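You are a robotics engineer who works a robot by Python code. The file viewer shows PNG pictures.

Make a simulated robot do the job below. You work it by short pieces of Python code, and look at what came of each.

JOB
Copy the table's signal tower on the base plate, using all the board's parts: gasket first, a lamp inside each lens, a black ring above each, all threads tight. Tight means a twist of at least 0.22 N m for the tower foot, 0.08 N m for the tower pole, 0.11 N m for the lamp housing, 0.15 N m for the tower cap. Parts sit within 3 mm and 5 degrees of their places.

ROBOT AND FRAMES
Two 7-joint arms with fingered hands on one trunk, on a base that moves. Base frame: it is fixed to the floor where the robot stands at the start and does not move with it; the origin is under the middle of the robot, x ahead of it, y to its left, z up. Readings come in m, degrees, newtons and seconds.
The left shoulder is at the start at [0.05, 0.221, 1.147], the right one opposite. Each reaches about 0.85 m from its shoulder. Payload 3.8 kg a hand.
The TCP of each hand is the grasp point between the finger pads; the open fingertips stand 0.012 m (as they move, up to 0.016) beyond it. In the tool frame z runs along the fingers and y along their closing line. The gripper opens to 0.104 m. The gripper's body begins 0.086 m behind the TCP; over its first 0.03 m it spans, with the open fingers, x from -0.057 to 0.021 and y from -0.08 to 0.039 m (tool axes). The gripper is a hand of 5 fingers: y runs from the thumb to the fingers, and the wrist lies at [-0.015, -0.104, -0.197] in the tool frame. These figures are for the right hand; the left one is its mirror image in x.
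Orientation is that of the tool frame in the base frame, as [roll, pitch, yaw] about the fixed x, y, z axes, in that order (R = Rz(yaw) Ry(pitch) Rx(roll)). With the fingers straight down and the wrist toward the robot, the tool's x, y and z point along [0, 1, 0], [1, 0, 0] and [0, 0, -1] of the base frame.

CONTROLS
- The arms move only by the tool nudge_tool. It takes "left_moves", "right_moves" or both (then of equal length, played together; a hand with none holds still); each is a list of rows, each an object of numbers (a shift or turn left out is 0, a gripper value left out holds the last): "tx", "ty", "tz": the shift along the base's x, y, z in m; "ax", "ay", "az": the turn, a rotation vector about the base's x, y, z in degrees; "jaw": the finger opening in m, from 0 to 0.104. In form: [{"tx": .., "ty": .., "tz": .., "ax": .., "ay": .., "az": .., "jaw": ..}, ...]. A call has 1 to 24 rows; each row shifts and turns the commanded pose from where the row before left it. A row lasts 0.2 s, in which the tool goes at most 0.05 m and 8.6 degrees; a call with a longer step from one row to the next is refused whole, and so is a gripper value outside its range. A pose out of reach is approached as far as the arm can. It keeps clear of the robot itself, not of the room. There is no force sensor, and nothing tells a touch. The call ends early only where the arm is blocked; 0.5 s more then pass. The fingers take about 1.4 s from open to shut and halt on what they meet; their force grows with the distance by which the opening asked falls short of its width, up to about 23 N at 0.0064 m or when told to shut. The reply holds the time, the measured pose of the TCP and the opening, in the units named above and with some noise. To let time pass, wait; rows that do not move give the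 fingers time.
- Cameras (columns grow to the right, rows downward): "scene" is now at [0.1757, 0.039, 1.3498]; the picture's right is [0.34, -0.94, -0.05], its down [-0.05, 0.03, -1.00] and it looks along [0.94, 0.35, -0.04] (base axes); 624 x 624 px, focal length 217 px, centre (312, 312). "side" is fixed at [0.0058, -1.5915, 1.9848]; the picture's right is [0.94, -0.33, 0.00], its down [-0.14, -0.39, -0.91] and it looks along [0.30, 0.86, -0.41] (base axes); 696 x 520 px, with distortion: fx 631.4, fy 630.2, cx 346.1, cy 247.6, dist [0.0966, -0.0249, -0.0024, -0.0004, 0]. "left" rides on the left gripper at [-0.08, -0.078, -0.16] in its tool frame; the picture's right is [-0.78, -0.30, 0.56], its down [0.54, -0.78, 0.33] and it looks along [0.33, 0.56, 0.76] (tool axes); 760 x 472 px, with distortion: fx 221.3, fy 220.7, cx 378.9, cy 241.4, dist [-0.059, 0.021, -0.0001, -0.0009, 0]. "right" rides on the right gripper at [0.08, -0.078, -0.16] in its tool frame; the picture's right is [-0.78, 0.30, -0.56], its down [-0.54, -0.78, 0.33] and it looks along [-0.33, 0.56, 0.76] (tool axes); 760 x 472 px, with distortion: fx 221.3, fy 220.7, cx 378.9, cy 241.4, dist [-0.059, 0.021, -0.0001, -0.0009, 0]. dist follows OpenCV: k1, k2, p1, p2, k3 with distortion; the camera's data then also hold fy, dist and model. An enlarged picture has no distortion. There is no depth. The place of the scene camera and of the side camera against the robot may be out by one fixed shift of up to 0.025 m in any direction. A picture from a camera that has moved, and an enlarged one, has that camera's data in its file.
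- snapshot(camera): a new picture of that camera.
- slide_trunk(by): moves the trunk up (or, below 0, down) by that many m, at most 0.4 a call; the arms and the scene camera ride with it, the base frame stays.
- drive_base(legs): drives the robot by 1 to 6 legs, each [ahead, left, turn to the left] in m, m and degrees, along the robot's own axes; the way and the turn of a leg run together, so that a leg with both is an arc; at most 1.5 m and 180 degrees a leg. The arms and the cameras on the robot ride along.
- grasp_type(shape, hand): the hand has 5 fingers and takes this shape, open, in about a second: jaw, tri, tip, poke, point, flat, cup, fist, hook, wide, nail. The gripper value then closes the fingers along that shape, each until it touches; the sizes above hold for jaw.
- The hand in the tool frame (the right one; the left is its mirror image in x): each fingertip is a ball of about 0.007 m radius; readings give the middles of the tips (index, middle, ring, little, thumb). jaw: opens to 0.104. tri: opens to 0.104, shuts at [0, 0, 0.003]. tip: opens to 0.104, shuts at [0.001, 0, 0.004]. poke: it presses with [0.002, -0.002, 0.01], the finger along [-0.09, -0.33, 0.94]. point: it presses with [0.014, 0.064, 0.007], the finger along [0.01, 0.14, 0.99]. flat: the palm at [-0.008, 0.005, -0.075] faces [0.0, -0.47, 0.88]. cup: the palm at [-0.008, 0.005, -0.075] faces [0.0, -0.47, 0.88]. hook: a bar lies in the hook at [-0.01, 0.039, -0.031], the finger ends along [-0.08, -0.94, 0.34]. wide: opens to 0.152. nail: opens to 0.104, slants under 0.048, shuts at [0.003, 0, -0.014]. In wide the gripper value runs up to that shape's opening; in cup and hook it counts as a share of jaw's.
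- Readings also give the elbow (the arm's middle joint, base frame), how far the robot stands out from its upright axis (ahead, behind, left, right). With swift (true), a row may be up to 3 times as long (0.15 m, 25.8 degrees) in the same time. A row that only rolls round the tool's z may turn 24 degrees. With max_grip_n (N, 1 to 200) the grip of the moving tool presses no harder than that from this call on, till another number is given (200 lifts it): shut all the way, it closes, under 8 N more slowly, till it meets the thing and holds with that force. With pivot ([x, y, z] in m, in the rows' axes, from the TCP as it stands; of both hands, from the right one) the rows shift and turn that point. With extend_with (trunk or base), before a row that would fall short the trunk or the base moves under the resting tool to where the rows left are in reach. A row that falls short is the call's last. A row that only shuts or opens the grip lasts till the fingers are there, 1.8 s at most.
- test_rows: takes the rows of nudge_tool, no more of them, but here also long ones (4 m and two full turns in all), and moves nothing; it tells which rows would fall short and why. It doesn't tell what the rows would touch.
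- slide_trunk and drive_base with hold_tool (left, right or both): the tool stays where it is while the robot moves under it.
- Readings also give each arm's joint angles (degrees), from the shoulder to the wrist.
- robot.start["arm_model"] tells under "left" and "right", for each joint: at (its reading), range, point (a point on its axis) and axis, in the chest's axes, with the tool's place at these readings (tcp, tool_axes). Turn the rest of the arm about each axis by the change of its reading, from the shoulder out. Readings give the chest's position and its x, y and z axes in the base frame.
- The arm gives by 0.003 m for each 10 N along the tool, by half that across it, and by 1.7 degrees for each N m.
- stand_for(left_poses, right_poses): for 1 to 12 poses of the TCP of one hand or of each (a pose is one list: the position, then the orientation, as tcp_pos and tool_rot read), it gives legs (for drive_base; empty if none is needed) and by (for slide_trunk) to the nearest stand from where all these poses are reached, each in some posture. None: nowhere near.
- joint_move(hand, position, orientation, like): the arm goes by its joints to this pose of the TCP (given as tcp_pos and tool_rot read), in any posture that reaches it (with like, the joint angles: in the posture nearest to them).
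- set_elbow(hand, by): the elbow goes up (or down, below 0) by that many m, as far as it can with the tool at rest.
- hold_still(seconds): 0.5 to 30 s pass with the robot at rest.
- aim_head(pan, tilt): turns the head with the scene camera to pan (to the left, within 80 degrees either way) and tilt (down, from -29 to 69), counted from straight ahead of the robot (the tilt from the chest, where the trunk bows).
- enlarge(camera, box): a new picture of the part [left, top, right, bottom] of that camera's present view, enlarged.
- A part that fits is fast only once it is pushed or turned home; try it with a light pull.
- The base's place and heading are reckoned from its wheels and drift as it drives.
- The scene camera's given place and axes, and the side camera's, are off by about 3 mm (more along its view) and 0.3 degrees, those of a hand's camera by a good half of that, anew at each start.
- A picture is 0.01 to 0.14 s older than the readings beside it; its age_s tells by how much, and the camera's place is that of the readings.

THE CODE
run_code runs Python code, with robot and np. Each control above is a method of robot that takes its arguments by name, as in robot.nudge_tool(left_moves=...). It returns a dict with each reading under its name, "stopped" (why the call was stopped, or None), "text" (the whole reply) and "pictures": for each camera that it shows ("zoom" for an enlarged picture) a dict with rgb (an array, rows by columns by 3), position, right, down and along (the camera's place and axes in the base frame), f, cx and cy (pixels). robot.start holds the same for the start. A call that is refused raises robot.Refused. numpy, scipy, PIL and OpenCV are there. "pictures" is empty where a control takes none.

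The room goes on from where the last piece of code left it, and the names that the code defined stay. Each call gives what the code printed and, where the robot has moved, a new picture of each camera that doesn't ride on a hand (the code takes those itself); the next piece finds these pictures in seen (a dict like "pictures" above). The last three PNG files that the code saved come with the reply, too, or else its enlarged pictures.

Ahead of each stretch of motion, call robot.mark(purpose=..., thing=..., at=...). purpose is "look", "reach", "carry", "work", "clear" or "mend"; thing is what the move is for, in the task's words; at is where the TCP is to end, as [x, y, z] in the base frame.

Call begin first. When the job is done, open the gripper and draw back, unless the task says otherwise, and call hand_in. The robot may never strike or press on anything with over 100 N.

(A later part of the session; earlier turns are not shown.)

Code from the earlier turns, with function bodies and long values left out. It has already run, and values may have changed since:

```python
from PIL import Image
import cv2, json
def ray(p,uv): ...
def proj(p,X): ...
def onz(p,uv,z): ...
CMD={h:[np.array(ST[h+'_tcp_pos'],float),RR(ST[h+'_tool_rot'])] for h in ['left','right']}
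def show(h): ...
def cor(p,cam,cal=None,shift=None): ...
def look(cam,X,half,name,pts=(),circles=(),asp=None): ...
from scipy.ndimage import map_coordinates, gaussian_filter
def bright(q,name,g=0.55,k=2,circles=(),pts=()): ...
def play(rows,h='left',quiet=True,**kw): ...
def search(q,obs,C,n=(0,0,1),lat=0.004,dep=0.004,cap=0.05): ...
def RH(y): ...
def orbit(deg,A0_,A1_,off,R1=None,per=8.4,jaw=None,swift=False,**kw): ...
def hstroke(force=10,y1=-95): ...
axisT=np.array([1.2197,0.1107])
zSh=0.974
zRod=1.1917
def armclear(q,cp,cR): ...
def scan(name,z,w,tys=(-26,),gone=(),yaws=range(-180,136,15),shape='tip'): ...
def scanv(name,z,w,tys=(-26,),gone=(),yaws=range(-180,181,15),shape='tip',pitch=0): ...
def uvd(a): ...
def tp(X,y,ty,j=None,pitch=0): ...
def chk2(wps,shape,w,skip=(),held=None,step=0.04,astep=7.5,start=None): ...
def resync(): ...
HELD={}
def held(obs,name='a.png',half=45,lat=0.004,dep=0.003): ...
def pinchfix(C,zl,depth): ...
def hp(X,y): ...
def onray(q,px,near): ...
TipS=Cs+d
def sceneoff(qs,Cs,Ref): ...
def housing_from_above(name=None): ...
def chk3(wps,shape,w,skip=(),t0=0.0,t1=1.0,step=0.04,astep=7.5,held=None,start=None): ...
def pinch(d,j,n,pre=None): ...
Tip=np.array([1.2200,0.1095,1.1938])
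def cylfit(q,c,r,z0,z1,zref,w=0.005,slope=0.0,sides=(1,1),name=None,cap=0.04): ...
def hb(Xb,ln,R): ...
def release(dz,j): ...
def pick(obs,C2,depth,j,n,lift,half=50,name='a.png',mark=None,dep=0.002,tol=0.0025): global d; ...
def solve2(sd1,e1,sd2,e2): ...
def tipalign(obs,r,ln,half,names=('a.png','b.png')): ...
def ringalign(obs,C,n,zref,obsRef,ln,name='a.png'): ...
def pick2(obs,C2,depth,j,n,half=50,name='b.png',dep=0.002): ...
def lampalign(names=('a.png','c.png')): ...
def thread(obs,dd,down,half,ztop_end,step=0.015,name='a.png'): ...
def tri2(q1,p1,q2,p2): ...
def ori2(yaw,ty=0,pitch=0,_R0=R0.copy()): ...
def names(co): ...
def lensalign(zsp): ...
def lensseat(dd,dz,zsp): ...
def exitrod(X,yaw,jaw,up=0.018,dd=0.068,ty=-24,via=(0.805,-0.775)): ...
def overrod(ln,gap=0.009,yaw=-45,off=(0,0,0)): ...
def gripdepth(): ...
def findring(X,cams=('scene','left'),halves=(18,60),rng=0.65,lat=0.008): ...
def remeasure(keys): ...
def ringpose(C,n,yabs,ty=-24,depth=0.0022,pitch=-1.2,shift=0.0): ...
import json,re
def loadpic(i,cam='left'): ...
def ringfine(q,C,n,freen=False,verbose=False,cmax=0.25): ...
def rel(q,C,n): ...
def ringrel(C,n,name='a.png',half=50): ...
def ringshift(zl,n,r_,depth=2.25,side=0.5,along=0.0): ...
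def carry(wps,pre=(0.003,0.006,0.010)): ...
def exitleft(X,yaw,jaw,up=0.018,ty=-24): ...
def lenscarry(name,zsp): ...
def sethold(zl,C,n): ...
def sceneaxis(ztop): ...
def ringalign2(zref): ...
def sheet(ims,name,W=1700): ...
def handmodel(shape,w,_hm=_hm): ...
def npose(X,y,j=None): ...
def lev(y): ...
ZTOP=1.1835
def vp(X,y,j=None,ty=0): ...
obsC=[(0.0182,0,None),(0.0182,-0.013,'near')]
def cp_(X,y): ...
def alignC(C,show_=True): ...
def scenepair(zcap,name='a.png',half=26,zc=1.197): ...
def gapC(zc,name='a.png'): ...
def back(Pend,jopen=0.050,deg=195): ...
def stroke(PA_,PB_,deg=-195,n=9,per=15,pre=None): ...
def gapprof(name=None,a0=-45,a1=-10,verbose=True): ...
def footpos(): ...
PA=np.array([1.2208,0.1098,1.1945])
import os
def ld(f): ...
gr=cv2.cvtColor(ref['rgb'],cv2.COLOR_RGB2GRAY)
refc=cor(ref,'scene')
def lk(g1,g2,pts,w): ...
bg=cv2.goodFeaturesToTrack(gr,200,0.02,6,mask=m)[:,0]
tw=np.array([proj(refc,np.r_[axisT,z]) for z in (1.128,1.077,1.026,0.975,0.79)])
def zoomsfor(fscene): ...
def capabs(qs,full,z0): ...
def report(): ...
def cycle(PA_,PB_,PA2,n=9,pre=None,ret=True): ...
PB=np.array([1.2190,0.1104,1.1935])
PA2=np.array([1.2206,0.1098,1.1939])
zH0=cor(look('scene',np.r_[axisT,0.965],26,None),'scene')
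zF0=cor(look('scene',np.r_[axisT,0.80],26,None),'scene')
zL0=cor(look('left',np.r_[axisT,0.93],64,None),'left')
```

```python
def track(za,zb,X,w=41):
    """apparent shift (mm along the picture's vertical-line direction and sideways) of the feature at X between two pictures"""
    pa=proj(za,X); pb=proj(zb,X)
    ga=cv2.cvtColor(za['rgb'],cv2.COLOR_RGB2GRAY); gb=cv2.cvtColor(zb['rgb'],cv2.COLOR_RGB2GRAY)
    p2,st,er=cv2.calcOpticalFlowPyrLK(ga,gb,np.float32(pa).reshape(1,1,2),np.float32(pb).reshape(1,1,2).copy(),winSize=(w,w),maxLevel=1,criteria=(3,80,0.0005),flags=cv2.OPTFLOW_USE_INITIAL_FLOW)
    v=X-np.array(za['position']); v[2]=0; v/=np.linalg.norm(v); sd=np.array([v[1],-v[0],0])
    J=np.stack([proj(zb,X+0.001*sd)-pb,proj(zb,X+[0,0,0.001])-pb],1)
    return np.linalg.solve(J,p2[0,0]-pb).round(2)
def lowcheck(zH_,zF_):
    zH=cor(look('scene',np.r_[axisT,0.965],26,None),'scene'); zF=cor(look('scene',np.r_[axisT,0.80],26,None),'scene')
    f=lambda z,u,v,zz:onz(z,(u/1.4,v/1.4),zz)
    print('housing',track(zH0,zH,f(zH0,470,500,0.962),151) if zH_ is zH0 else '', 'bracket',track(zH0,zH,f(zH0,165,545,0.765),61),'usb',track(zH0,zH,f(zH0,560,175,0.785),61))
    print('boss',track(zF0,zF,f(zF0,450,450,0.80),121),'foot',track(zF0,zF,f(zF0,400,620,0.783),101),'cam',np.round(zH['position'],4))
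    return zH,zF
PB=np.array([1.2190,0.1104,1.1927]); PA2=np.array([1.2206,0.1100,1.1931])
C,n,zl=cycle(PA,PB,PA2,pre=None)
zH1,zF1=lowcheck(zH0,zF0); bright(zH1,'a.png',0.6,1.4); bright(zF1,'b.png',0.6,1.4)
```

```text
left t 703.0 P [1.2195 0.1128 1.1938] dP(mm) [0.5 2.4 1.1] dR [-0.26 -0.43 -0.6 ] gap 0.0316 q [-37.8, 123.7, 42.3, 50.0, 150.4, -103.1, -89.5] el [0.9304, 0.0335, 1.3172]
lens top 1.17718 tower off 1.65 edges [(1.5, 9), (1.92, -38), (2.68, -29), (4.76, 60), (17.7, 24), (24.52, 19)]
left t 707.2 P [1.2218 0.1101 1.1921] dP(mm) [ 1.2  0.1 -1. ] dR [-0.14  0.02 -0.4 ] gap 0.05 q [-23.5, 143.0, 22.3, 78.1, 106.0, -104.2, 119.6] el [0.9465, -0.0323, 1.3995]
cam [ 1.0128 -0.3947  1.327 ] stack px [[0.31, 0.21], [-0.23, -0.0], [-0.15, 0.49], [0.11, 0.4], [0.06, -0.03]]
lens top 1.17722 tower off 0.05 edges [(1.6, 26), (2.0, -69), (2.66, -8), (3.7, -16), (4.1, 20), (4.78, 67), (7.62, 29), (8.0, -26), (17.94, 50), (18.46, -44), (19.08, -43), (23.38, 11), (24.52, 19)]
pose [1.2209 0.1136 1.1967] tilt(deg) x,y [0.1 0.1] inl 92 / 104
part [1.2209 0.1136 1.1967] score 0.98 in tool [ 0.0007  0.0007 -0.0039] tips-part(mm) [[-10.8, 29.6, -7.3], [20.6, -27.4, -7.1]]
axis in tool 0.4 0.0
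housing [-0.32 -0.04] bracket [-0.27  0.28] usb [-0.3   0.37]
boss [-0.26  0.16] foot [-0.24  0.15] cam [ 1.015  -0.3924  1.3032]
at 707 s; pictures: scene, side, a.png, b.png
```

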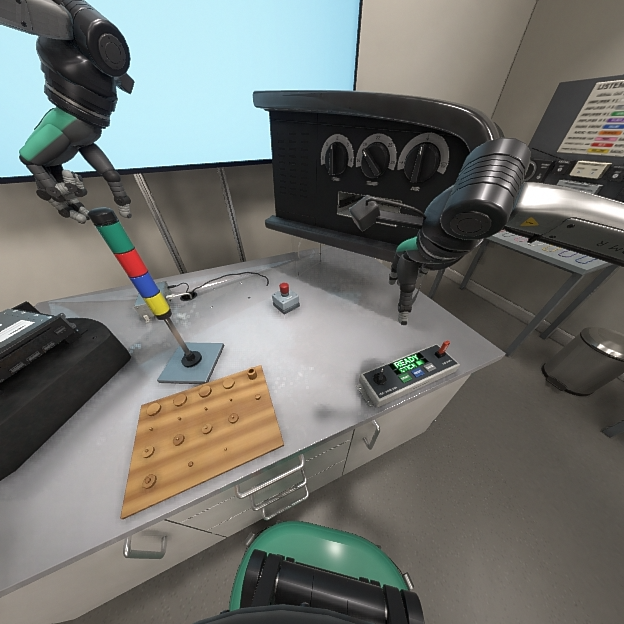

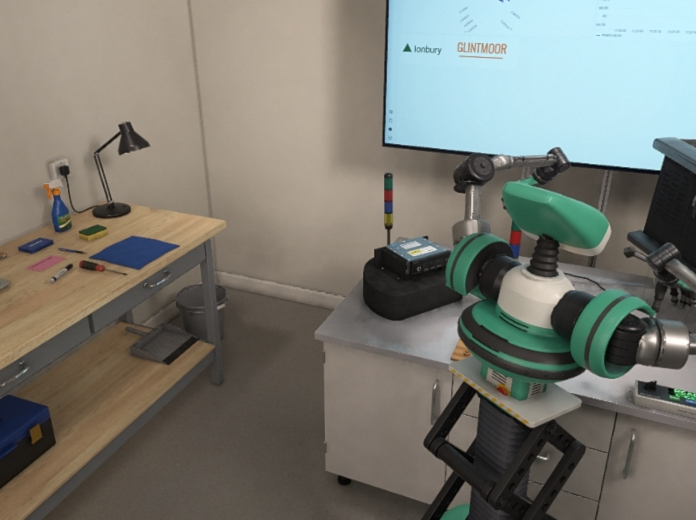

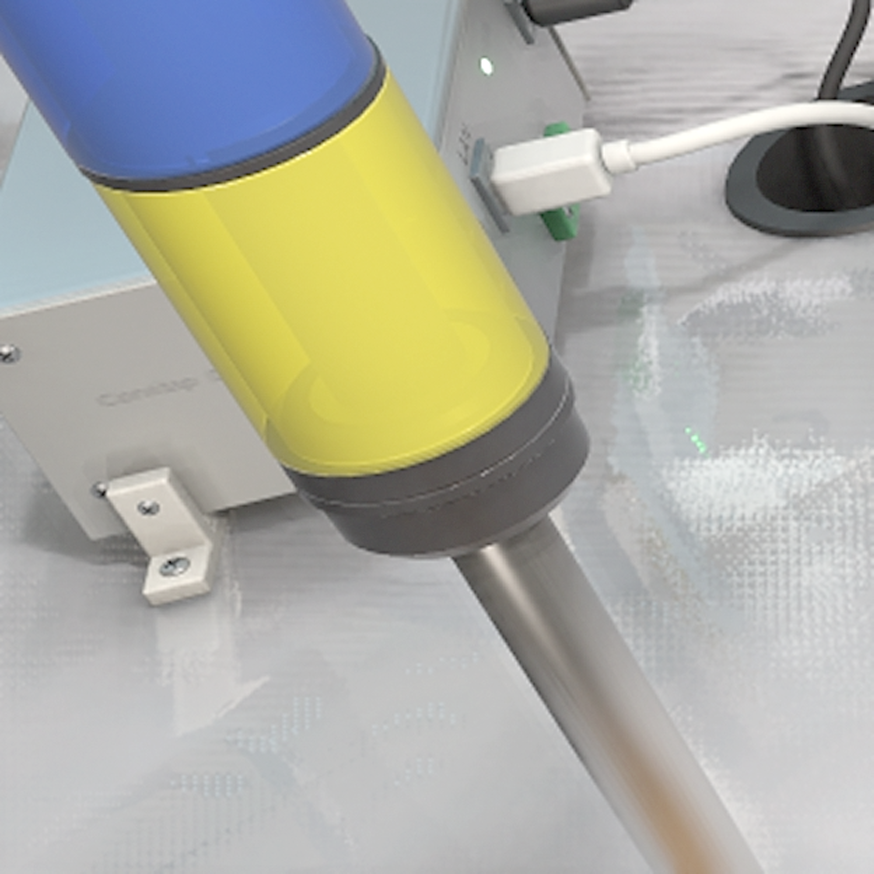

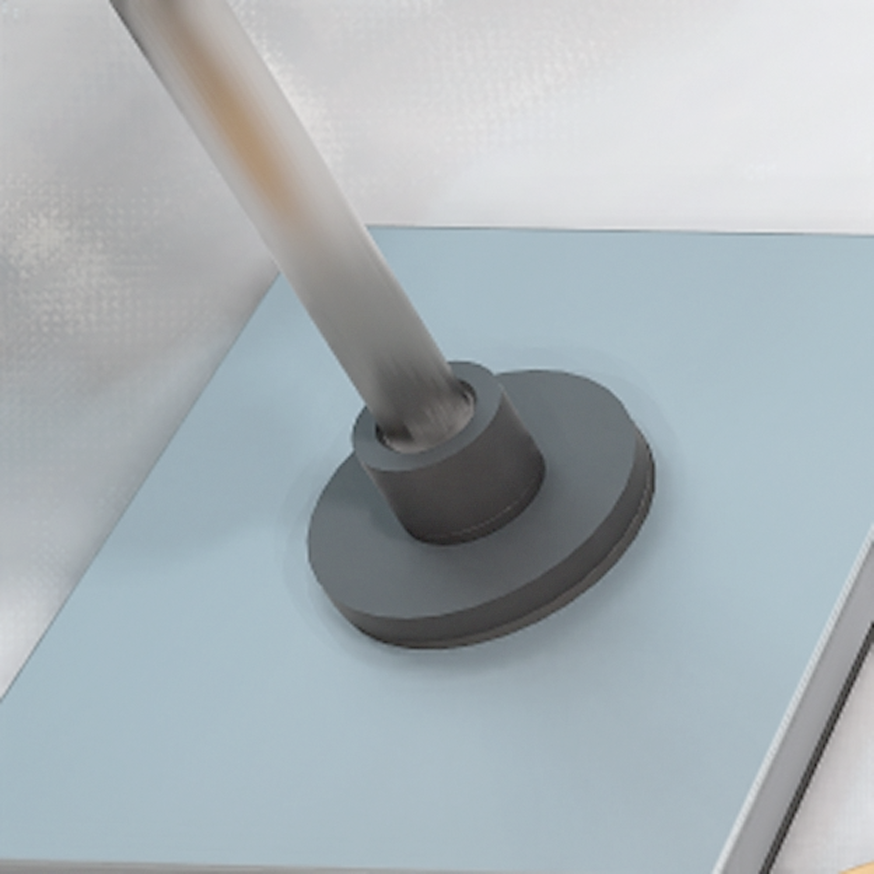

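```python
def crop(z,X,h,k=4,lo=None,hi=None):
    c=proj(z,X); M=np.array([[k,0,h*k-c[0]*k],[0,k,h*k-c[1]*k]],float)
    im=cv2.warpAffine(z['rgb'],M,(2*h*k,2*h*k),flags=cv2.INTER_CUBIC).astype(float)
    hp_=im-gaussian_filter(im,(25,25,0)); return np.clip(128+hp_*5,0,255).astype(np.uint8)
Image.fromarray(np.hstack([crop(z,np.r_[axisT,0.815],70) for z in (zF0,zF1)])).save('a.png')
Image.fromarray(np.hstack([crop(z,np.r_[axisT,0.962],120,2) for z in (zH0,zH1)])).save('b.png')
print(zSh,zRod,ZTOP,Tip,TipS)
```

```text
0.974 1.1917 1.1835 [1.22   0.1095 1.1938] [1.2195 0.1083 1.1932]
at 707 s; pictures: a.png, b.png
```

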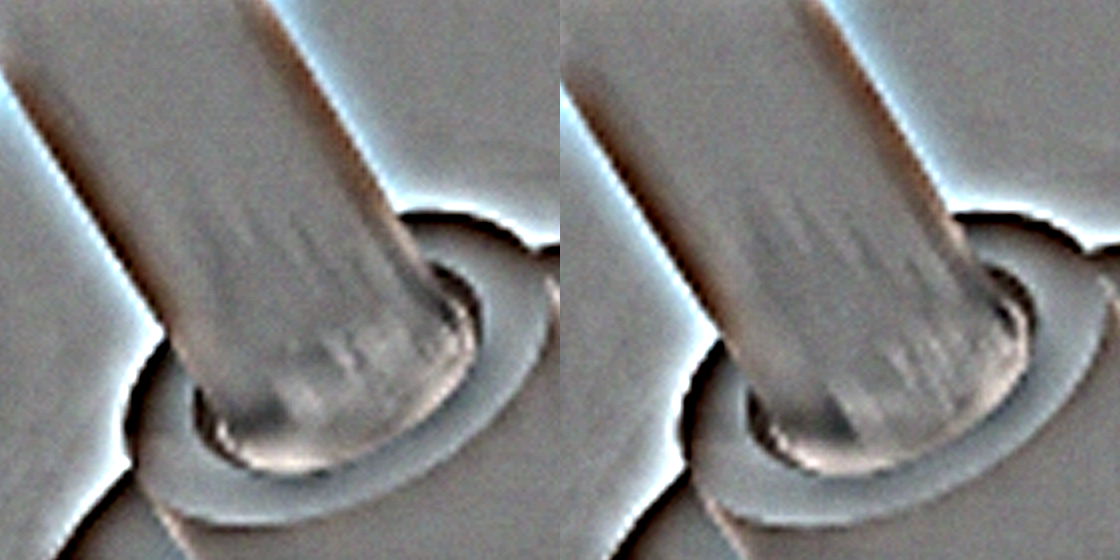

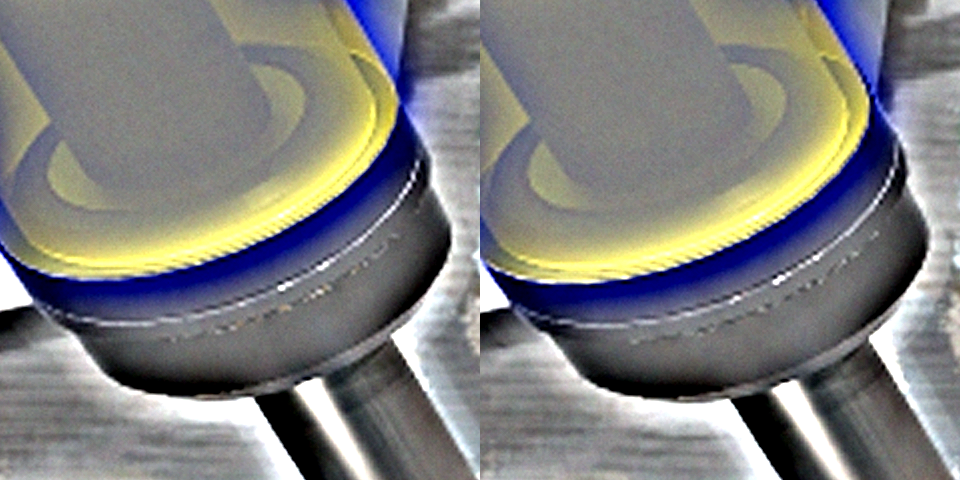

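```python
PB=np.array([1.2186,0.1102,1.1923]); PA2=np.array([1.2204,0.1101,1.1926])
C,n,zl=cycle(PA,PB,PA2,pre=None)
zH2,zF2=lowcheck(zH0,zF0)
PB=np.array([1.2186,0.1102,1.1918]); PA2=np.array([1.2204,0.1101,1.1920])
C,n,zl=cycle(PA,PB,PA2,pre=None)
zH2,zF2=lowcheck(zH0,zF0); gapprof('a.png',verbose=False)
```

```text
left t 711.8 P [1.2203 0.1115 1.1911] dP(mm) [ 1.7  1.3 -1.2] dR [ 0.19 -0.46 -0.8 ] gap 0.0304 q [-37.5, 123.7, 41.5, 50.5, 150.5, -102.6, -89.9] el [0.9296, 0.0319, 1.319]
lens top 1.17746 tower off 2.0 edges [(1.5, 10), (1.94, -51), (2.56, -30), (3.94, 57), (16.86, 24), (17.32, -9), (22.76, 9), (24.2, 26)]
left t 716.3 P [1.2225 0.1113 1.1928] dP(mm) [2.1 1.2 0.2] dR [ 0.04 -0.22 -0.6 ] gap 0.0497 q [-24.2, 142.4, 23.3, 78.0, 105.2, -104.5, 120.0] el [0.9467, -0.0283, 1.3962]
cam [ 1.0126 -0.3947  1.3277] stack px [[0.32, 0.27], [-0.27, 0.09], [-0.19, 0.53], [0.09, 0.47], [-0.01, -0.04]]
lens top 1.17708 tower off 0.1 edges [(1.6, 26), (2.0, -83), (2.62, -17), (3.98, 65), (6.8, 28), (7.2, -25), (17.14, 49), (17.66, -41), (18.3, -45), (22.8, 10), (24.56, 24)]
pose [1.2195 0.1135 1.1956] tilt(deg) x,y [0.2 0.2] inl 91 / 100
part [1.2195 0.1135 1.1956] score 0.95 in tool [ 0.0026  0.0013 -0.0041] tips-part(mm) [[-9.7, 31.6, -8.0], [22.8, -25.8, -7.4]]
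axis in tool 0.6 -0.1
housing [-0.29 -0.12] bracket [-0.22  0.11] usb [-0.24  0.17]
boss [-0.23  0.1 ] foot [-0.18  0.06] cam [ 1.0148 -0.3924  1.3039]
left t 721.0 P [1.2202 0.1105 1.1897] dP(mm) [ 1.6  0.3 -2.1] dR [-0.39 -0.38 -0.7 ] gap 0.0307 q [-37.9, 123.6, 41.8, 50.4, 150.5, -102.6, -89.7] el [0.9303, 0.0331, 1.3157]
lens top 1.17736 tower off 2.05 edges [(1.5, 10), (1.96, -74), (2.5, -19), (3.12, 60), (16.06, 26), (16.54, -9), (23.14, 23), (24.06, 30)]
left t 725.5 P [1.2241 0.1107 1.1881] dP(mm) [ 3.7  0.6 -3.9] dR [-0.06 -0.42 -0.4 ] gap 0.0496 q [-24.8, 141.1, 25.1, 78.3, 103.8, -105.4, 120.7] el [0.9496, -0.0239, 1.393]
cam [ 1.0125 -0.3948  1.3276] stack px [[0.77, 0.14], [-11.91, -19.18], [0.42, 0.85], [-0.06, 0.11], [0.03, -0.01]]
lens top 1.17726 tower off 0.2 edges [(1.6, 26), (2.0, -113), (3.16, 67), (6.0, 29), (6.4, -27), (16.34, 50), (16.86, -46), (17.5, -42), (21.82, 9), (24.42, 26)]
pose [1.2212 0.113  1.1944] tilt(deg) x,y [0.1 0.3] inl 87 / 100
part [1.2212 0.113  1.1944] score 0.94 in tool [ 0.0022  0.0015 -0.0055] tips-part(mm) [[-9.0, 29.9, -9.2], [23.4, -26.5, -8.9]]
axis in tool 0.7 -0.1
housing [-0.23 -0.03] bracket [-0.21  0.34] usb [-0.22  0.43]
boss [-0.18  0.14] foot [-0.16  0.12] cam [ 1.0147 -0.3925  1.3038]
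at 726 s; pictures: scene, side, b.png, a.png
```

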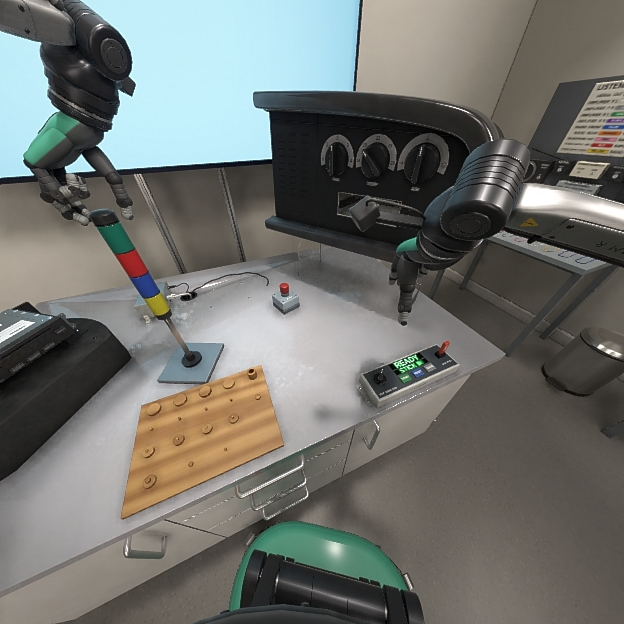

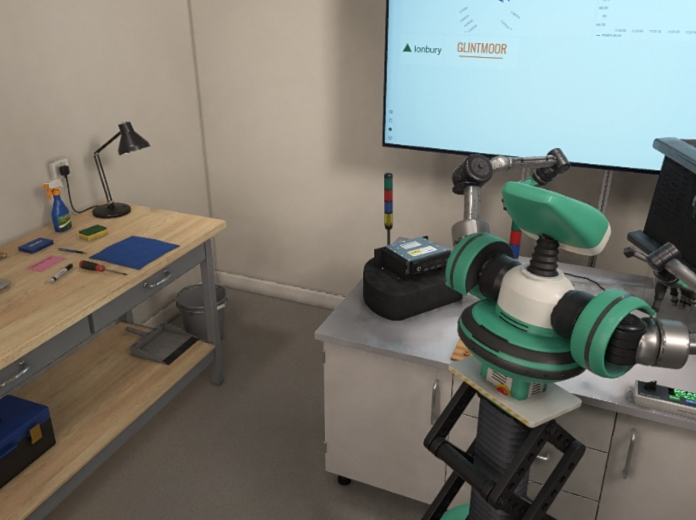

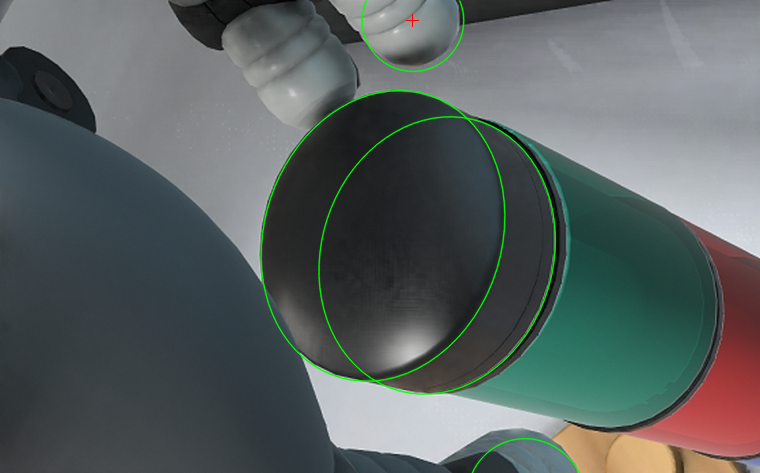

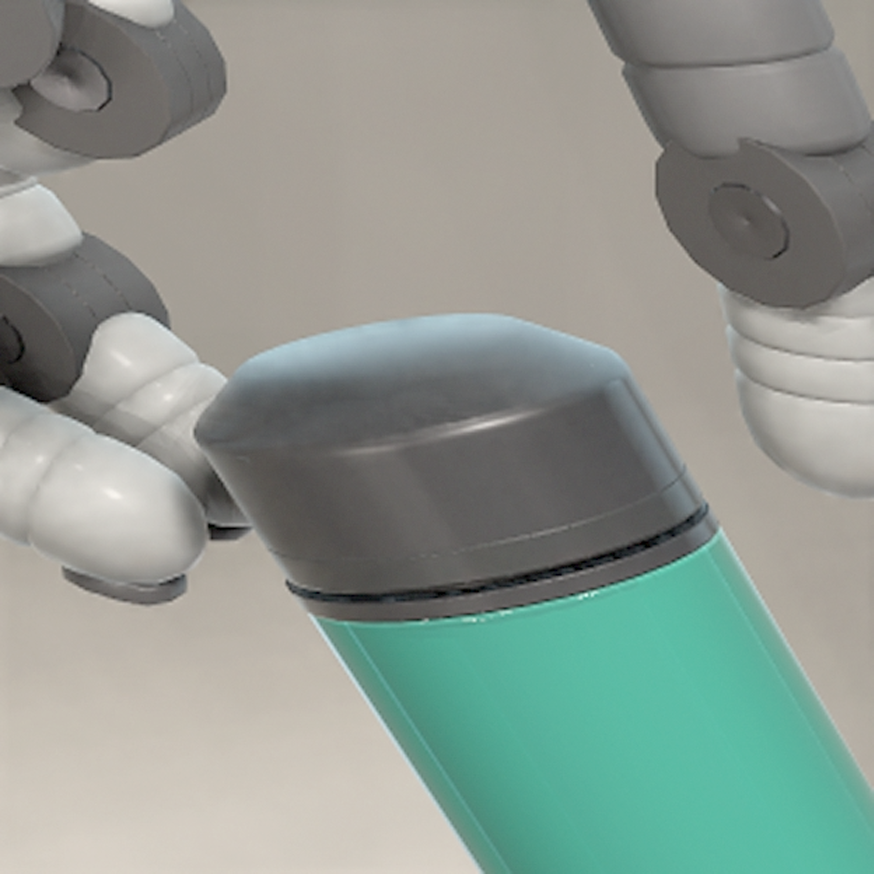

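```python
def recentre(want=(0.0005,0.0004,-0.0028)):
    return CMD['left'][1]@(HELD['ct']-np.array(want))
d=recentre(); print(d*1000)
CMD['left'][0]=np.array([1.2208,0.1100,1.1912])-d
PB=np.array([1.2190,0.1102,1.1904]); PA2=np.array([1.2206,0.1100,1.1904])
C,n,zl=cycle(PA,PB,PA2,pre=d)
zH2,zF2=lowcheck(zH0,zF0); gapprof('a.png',verbose=False)
```

```text
[-1.9813 -0.1744  2.7033]
left t 730.8 P [1.2197 0.1107 1.1911] dP(mm) [0.7 0.5 0.7] dR [ 0.13 -0.05 -0.6 ] gap 0.0297 q [-37.7, 123.5, 42.1, 50.7, 150.1, -102.7, -89.2] el [0.9284, 0.0335, 1.3162]
lens top 1.17734 tower off 1.45 edges [(1.52, 12), (1.96, -53), (2.36, 39), (15.16, 24), (21.5, 12), (23.3, 29), (23.88, 25)]
left t 735.3 P [1.2215 0.111  1.19  ] dP(mm) [ 0.9  1.  -0.4] dR [-0.  -0.  -0.6] gap 0.0495 q [-23.6, 142.7, 22.6, 78.4, 105.7, -104.1, 119.9] el [0.9469, -0.0286, 1.3994]
cam [ 1.0127 -0.3947  1.3275] stack px [[0.38, 0.3], [-0.19, 0.15], [-0.24, 0.44], [0.14, 0.45], [-0.0, -0.04]]
lens top 1.17704 tower off 0.2 edges [(1.58, 30), (1.98, -107), (2.38, 74), (5.22, 29), (5.62, -25), (15.54, 48), (16.08, -43), (16.72, -43), (21.08, 10), (22.3, 21), (23.0, 22), (24.02, 26)]
pose [1.2198 0.1133 1.1937] tilt(deg) x,y [0.1 0.3] inl 98 / 105
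part [1.2198 0.1133 1.1937] score 0.98 in tool [ 0.0012  0.0015 -0.0028] tips-part(mm) [[-10.2, 29.7, -7.1], [22.3, -26.4, -5.5]]
axis in tool 0.6 -0.0
housing [-0.24 -0.15] bracket [-0.2   0.04] usb [-0.25  0.12]
boss [-0.17  0.03] foot [-0.17  0.01] cam [ 1.0149 -0.3924  1.3037]
at 735 s; pictures: scene, side, b.png, a.png
```

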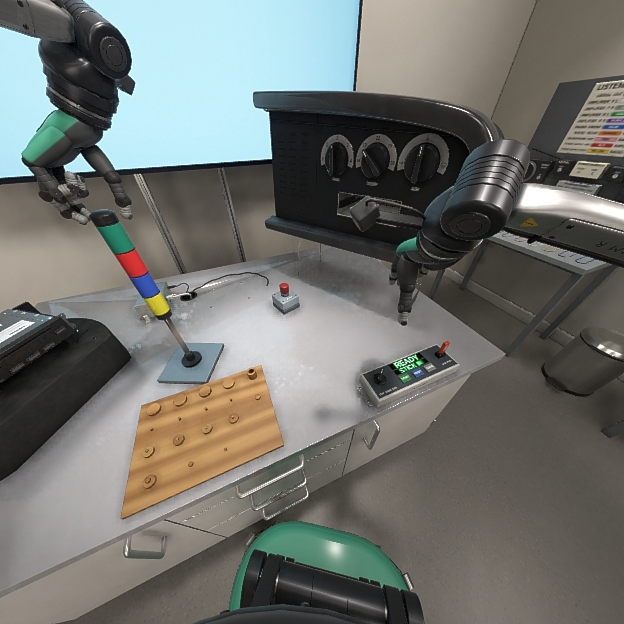

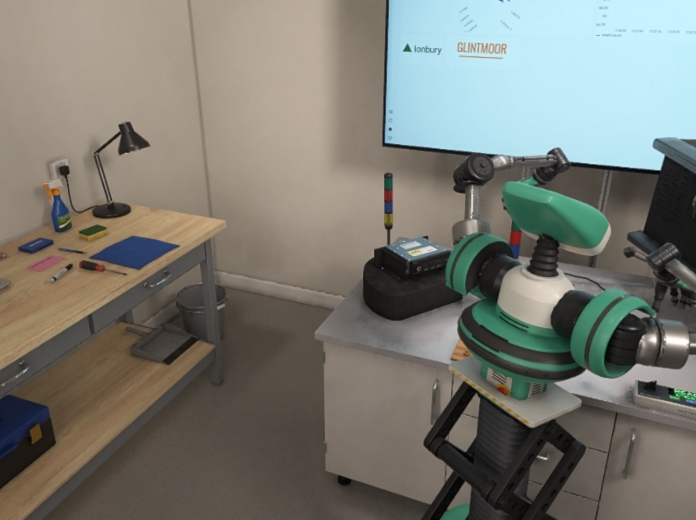

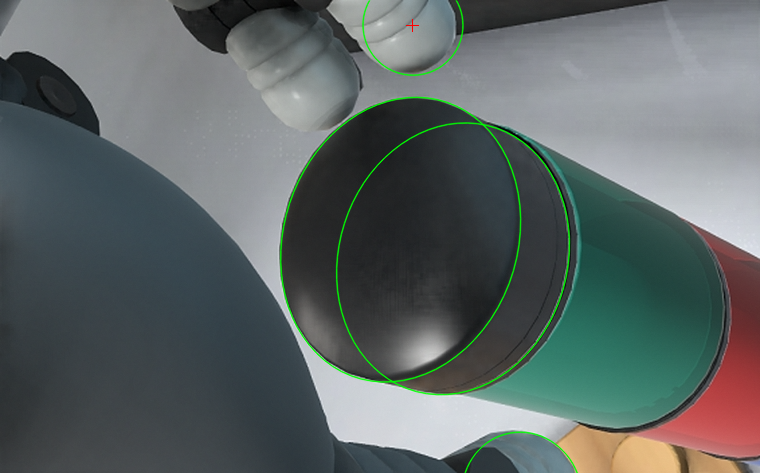

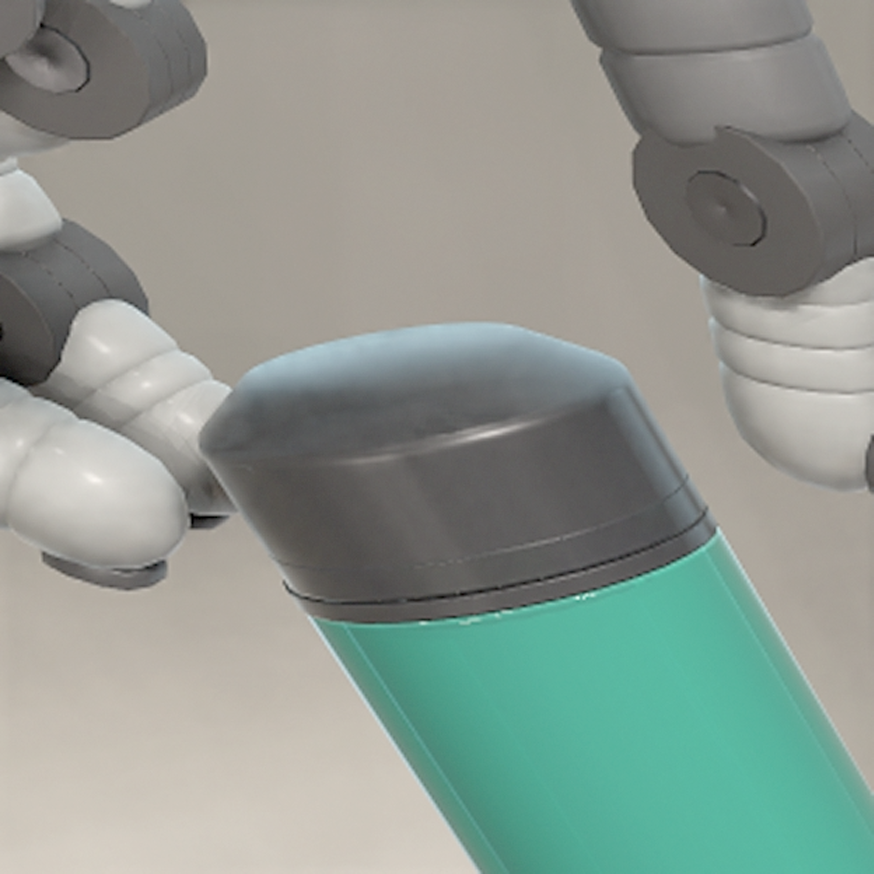

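```python
d=recentre((0.0005,0.0004,-0.0022)); print(d*1000)
CMD['left'][0]=np.array([1.2208,0.1100,1.1908])-d
play([dict(tx=float(d[0]),ty=float(d[1]),tz=float(d[2]),jaw=0.040),dict(jaw=0.025)],max_grip_n=12)
gapprof()
C,n,zl=held(obsC,'c.png',half=55)
orbit(-120,CMD['left'][0].copy(),np.array([1.2190,0.1102,1.1904]),np.zeros(3),per=8.4)
gapprof('a.png',-75,-45); gapprof(None,0,30)
C,n,zl=held(obsC,'b.png',half=55)
zH2,zF2=lowcheck(zH0,zF0)
```

```text
[-1.26    0.4086  0.5688]
lens top 1.17712 tower off 0.7 edges [(1.52, 10), (1.94, -56), (2.32, 43), (15.1, 19), (15.62, -21), (22.46, 26), (22.96, 33), (23.52, 29), (23.96, 30), (24.6, 20)]
pose [1.2216 0.1125 1.1939] tilt(deg) x,y [0.2 0.3] inl 77 / 93
part [1.2216 0.1125 1.1939] score 0.87 in tool [-0.     -0.0011 -0.0021] tips-part(mm) [[-6.5, 22.6, -5.7], [12.8, -17.2, -4.6]]
axis in tool 0.7 0.0
left t 741.3 P [1.2192 0.1104 1.1902] dP(mm) [ 0.2  0.2 -0.2] dR [ 0.31 -0.06 -0.3 ] gap 0.0288 q [3.9, 101.8, 22.4, 94.8, 102.8, -72.6, 2.1] el [0.8108, 0.0557, 1.2716]
lens top 1.1766 tower off 0.7 edges [(1.68, 10), (2.12, -12), (3.9, 12), (4.66, 16), (5.28, 20), (5.66, 19), (6.42, 20), (7.04, 18), (7.98, 17), (8.64, 18), (9.8, 13), (11.3, 9), (13.18, 10), (13.62, 8), (14.18, -18), (18.62, -8), (19.24, -23), (22.54, -23), (25.2, -14)]
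lens top 1.17694 tower off 0.7 edges [(1.62, 44), (1.98, -77), (2.32, 33), (5.0, 54), (5.38, -50), (15.44, 134), (15.84, -32), (16.16, 99), (16.58, -112), (17.28, -17), (23.22, 27), (23.52, 28), (23.82, 28)]
pose [1.2196 0.1101 1.193 ] tilt(deg) x,y [-0.3 -0.7] inl 74 / 87
part [1.2196 0.1101 1.193 ] score 0.79 in tool [ 0.0009 -0.0007 -0.0014] tips-part(mm) [[22.1, -6.8, -5.3], [-21.8, -4.8, -4.5]]
axis in tool 0.6 -0.2
housing [-0.24 -0.29] bracket [-0.08 -0.17] usb [-0.12 -0.13]
boss [-0.03 -0.11] foot [ 0.   -0.09] cam [ 1.0153 -0.392   1.3036]
at 741 s; pictures: scene, side, c.png, a.png, b.png
```

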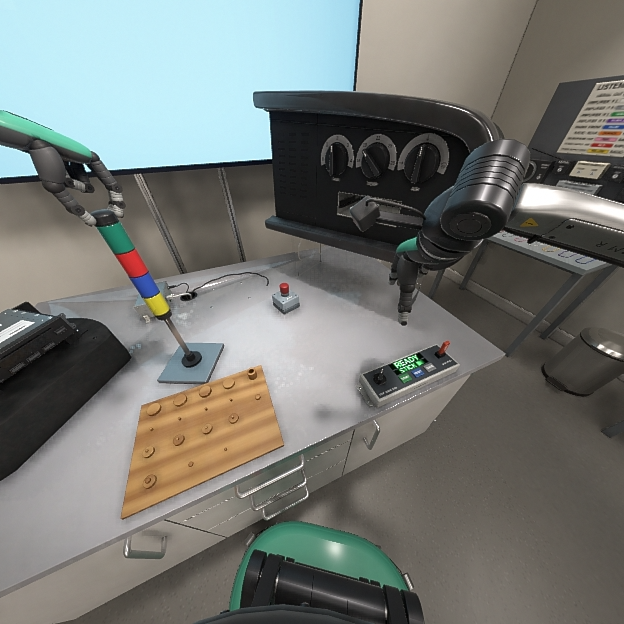

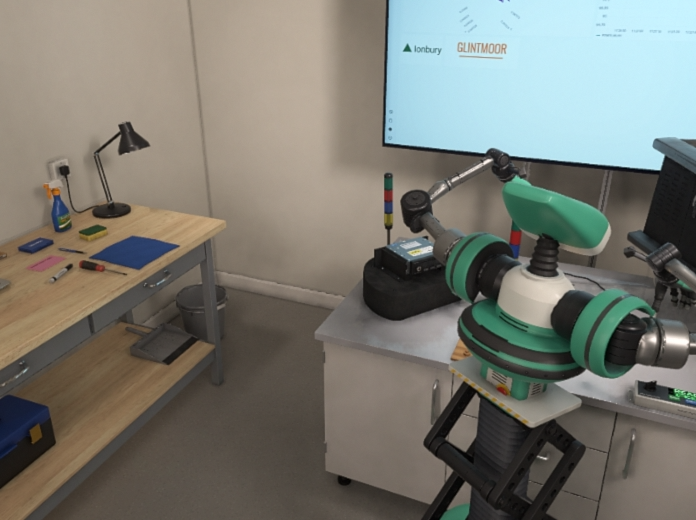

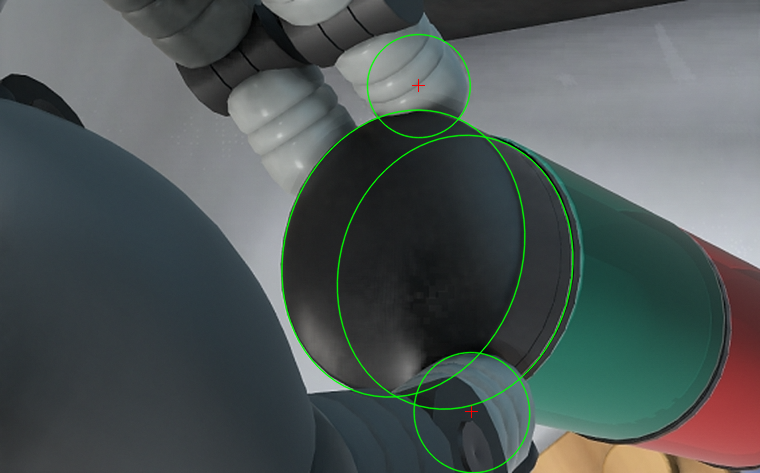

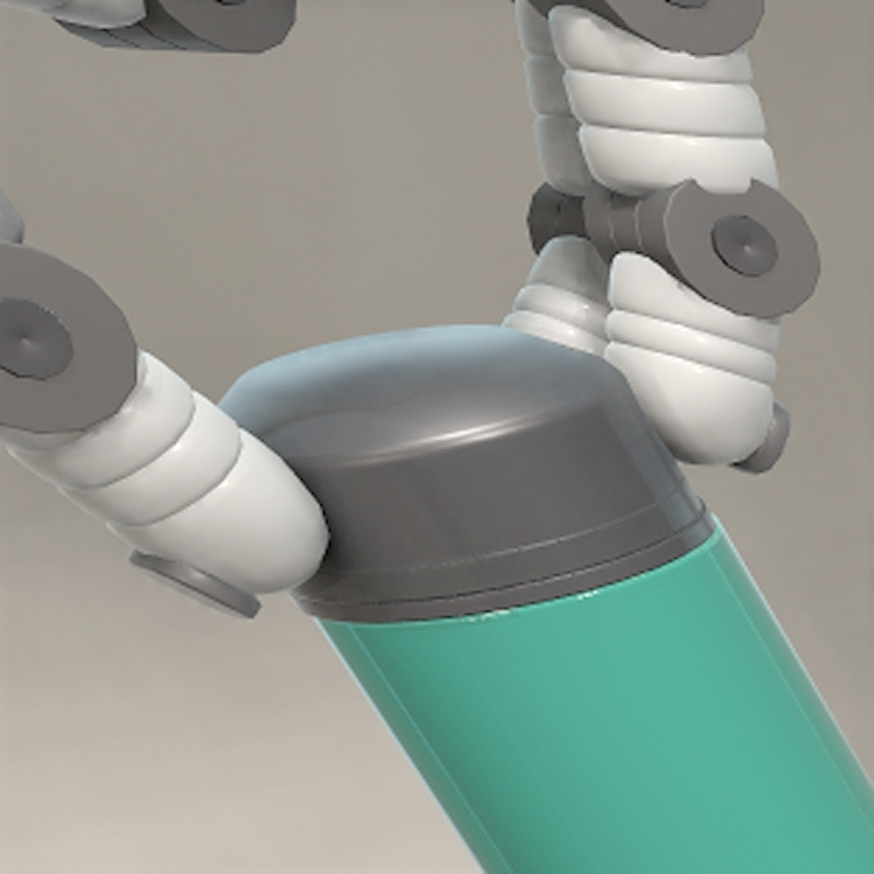

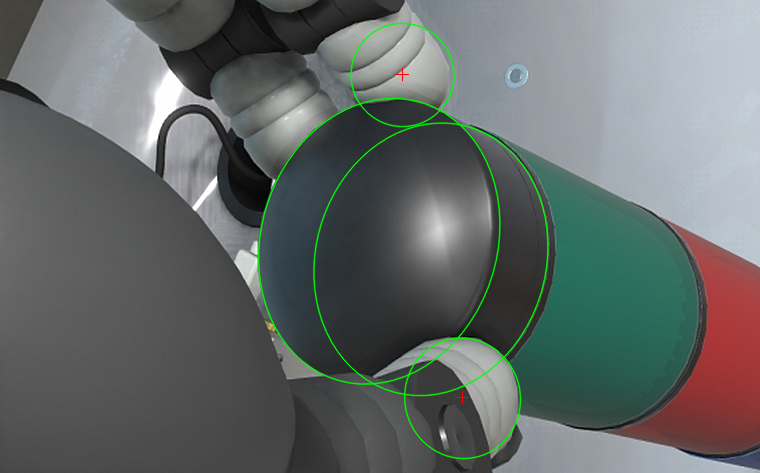

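```python
p=cor(robot.snapshot(camera='left')['pictures']['left'],'left')
Xw=onz(zl,(515,75),0.76); print('ring on table at',Xw)
zw=cor(look('left',Xw,25,None),'left'); bright(zw,'c.png',0.9,1)
orbit(-50,CMD['left'][0].copy(),np.array([1.2184,0.1103,1.1904]),np.zeros(3),per=7)
gapprof('a.png',0,30); gapprof(None,-25,15)
C,n,zl=held(obsC,'b.png',half=55)
zH2,zF2=lowcheck(zH0,zF0)
```

```text
ring on table at [1.4476 0.2634 0.76  ]
left t 743.6 P [1.2189 0.1106 1.1902] dP(mm) [ 0.5  0.3 -0.2] dR [-0.21 -0.08 -0.3 ] gap 0.0288 q [-22.2, 113.6, 35.2, 68.5, 140.8, -85.7, -62.2] el [0.8696, 0.0472, 1.3073]
lens top 1.17712 tower off 1.4 edges [(1.62, 49), (1.98, -85), (2.32, 36), (5.0, 47), (5.38, -50), (15.44, 133), (15.84, -41), (16.18, 97), (16.58, -112), (17.26, -19), (17.96, -13), (18.8, -10), (22.9, 27)]
lens top 1.17706 tower off 1.4 edges [(1.62, 29), (1.98, -62), (2.32, 31), (5.02, 37), (5.44, -39), (15.48, 80), (16.2, 85), (16.62, -102), (17.24, -15), (19.76, -10), (22.92, 20), (24.14, 21)]
pose [1.2179 0.1095 1.1938] tilt(deg) x,y [-1.3  0.7] inl 69 / 79
part [1.2179 0.1095 1.1938] score 0.78 in tool [ 0.0005 -0.0015 -0.0024] tips-part(mm) [[9.9, -21.5, -6.3], [-16.8, 13.4, -5.5]]
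axis in tool 0.7 -1.3
housing [-0.07  0.02] bracket [-0.08  0.03] usb [-0.11  0.09]
boss [-0.02  0.02] foot [-0.02  0.04] cam [ 1.0152 -0.3919  1.3037]
at 744 s; pictures: scene, side, c.png, a.png, b.png
```

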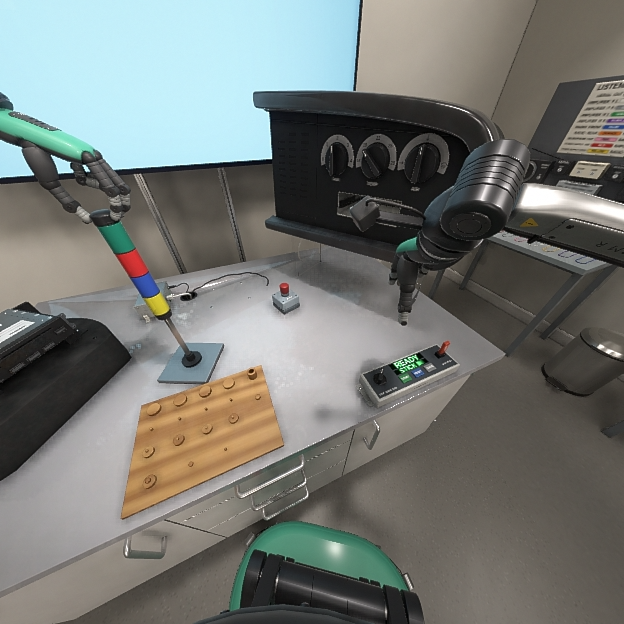

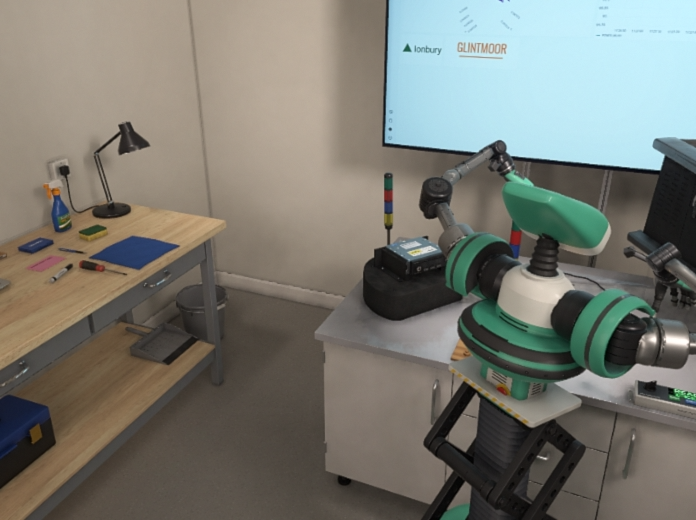

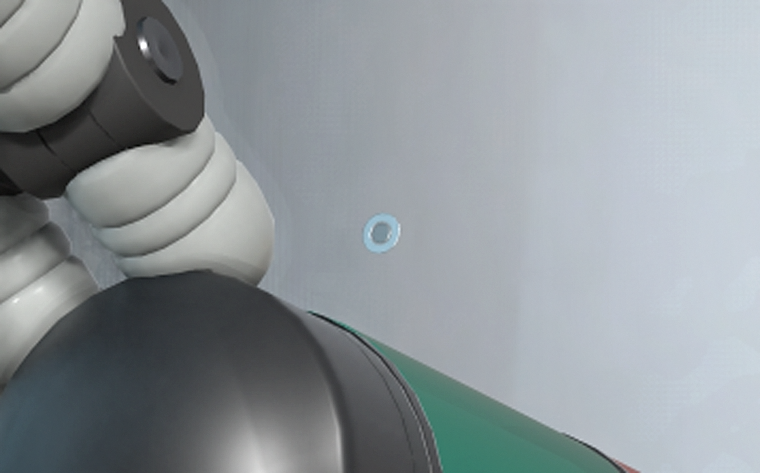

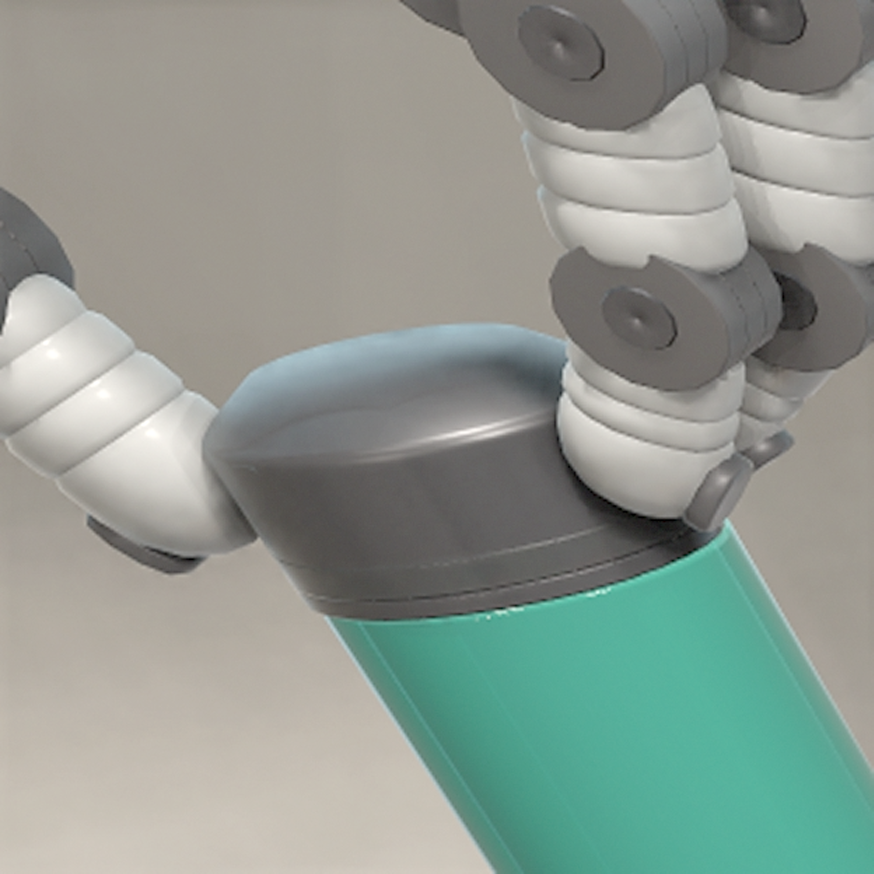

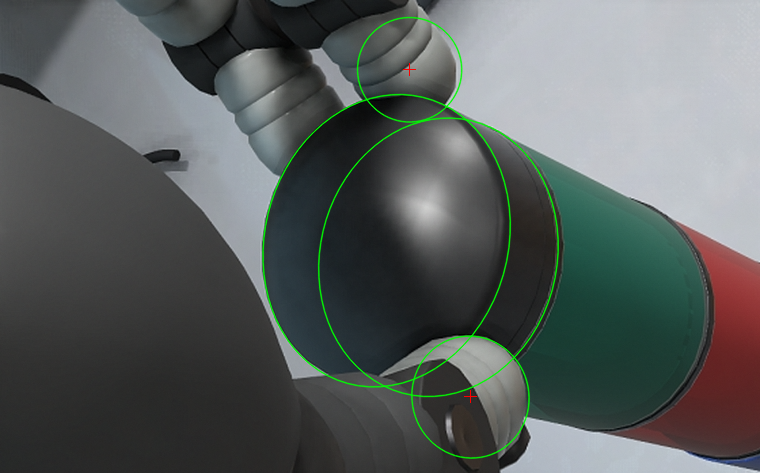

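```python
play([dict(jaw=0.022)],max_grip_n=17)
show('left'); gapprof(None,-25,15)
orbit(-22,CMD['left'][0].copy(),np.array([1.2180,0.1104,1.1904]),np.zeros(3),per=5)
gapprof('a.png',-45,-10); gapprof(None,-25,0)
C,n,zl=held(obsC,'b.png',half=55)
zH2,zF2=lowcheck(zH0,zF0); bright(zF2,'c.png',0.6,1.4)
```

```text
left t 744.7 P [1.2186 0.1103 1.1923] dP(mm) [0.2 0.  1.9] dR [-0.22  0.2  -0.4 ] gap 0.0285 q [-22.3, 113.6, 35.2, 68.3, 140.9, -85.9, -62.4] el [0.8696, 0.0472, 1.3073]
lens top 1.177 tower off 1.2 edges [(1.62, 29), (1.98, -61), (2.34, 29), (5.04, 37), (5.44, -39), (15.48, 79), (16.2, 84), (16.6, -101), (17.26, -15), (18.54, -8), (19.78, -10), (23.08, 20), (24.18, 23)]
left t 746.3 P [1.2186 0.1107 1.1922] dP(mm) [0.6 0.3 1.8] dR [-0.09 -0.04 -0.2 ] gap 0.0282 q [-35.3, 121.9, 40.7, 53.4, 149.6, -100.3, -85.8] el [0.9172, 0.037, 1.3199]
lens top 1.17706 tower off 1.05 edges [(1.5, 13), (1.92, -47), (2.3, 34), (4.9, 9), (15.12, 32), (15.94, 14), (16.66, -8), (22.5, 24), (23.48, 35)]
lens top 1.17712 tower off 1.05 edges [(1.54, 18), (1.94, -54), (2.3, 37), (2.68, -8), (4.98, 12), (5.44, -15), (15.08, 40), (15.88, 16), (16.52, -36), (22.02, 23), (23.64, 30)]
pose [1.2182 0.1111 1.1923] tilt(deg) x,y [-1.2  0.3] inl 67 / 76
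part [1.2182 0.1111 1.1923] score 0.8 in tool [ 0.0009 -0.0007 -0.0013] tips-part(mm) [[0.3, -22.6, -5.3], [-10.6, 19.0, -4.1]]
axis in tool 1.2 -0.6
housing [-0.27  0.16] bracket [-0.18  0.11] usb [-0.19  0.17]
boss [-0.15  0.11] foot [-0.13  0.09] cam [ 1.0153 -0.3918  1.3037]
at 746 s; pictures: scene, side, a.png, b.png, c.png
```

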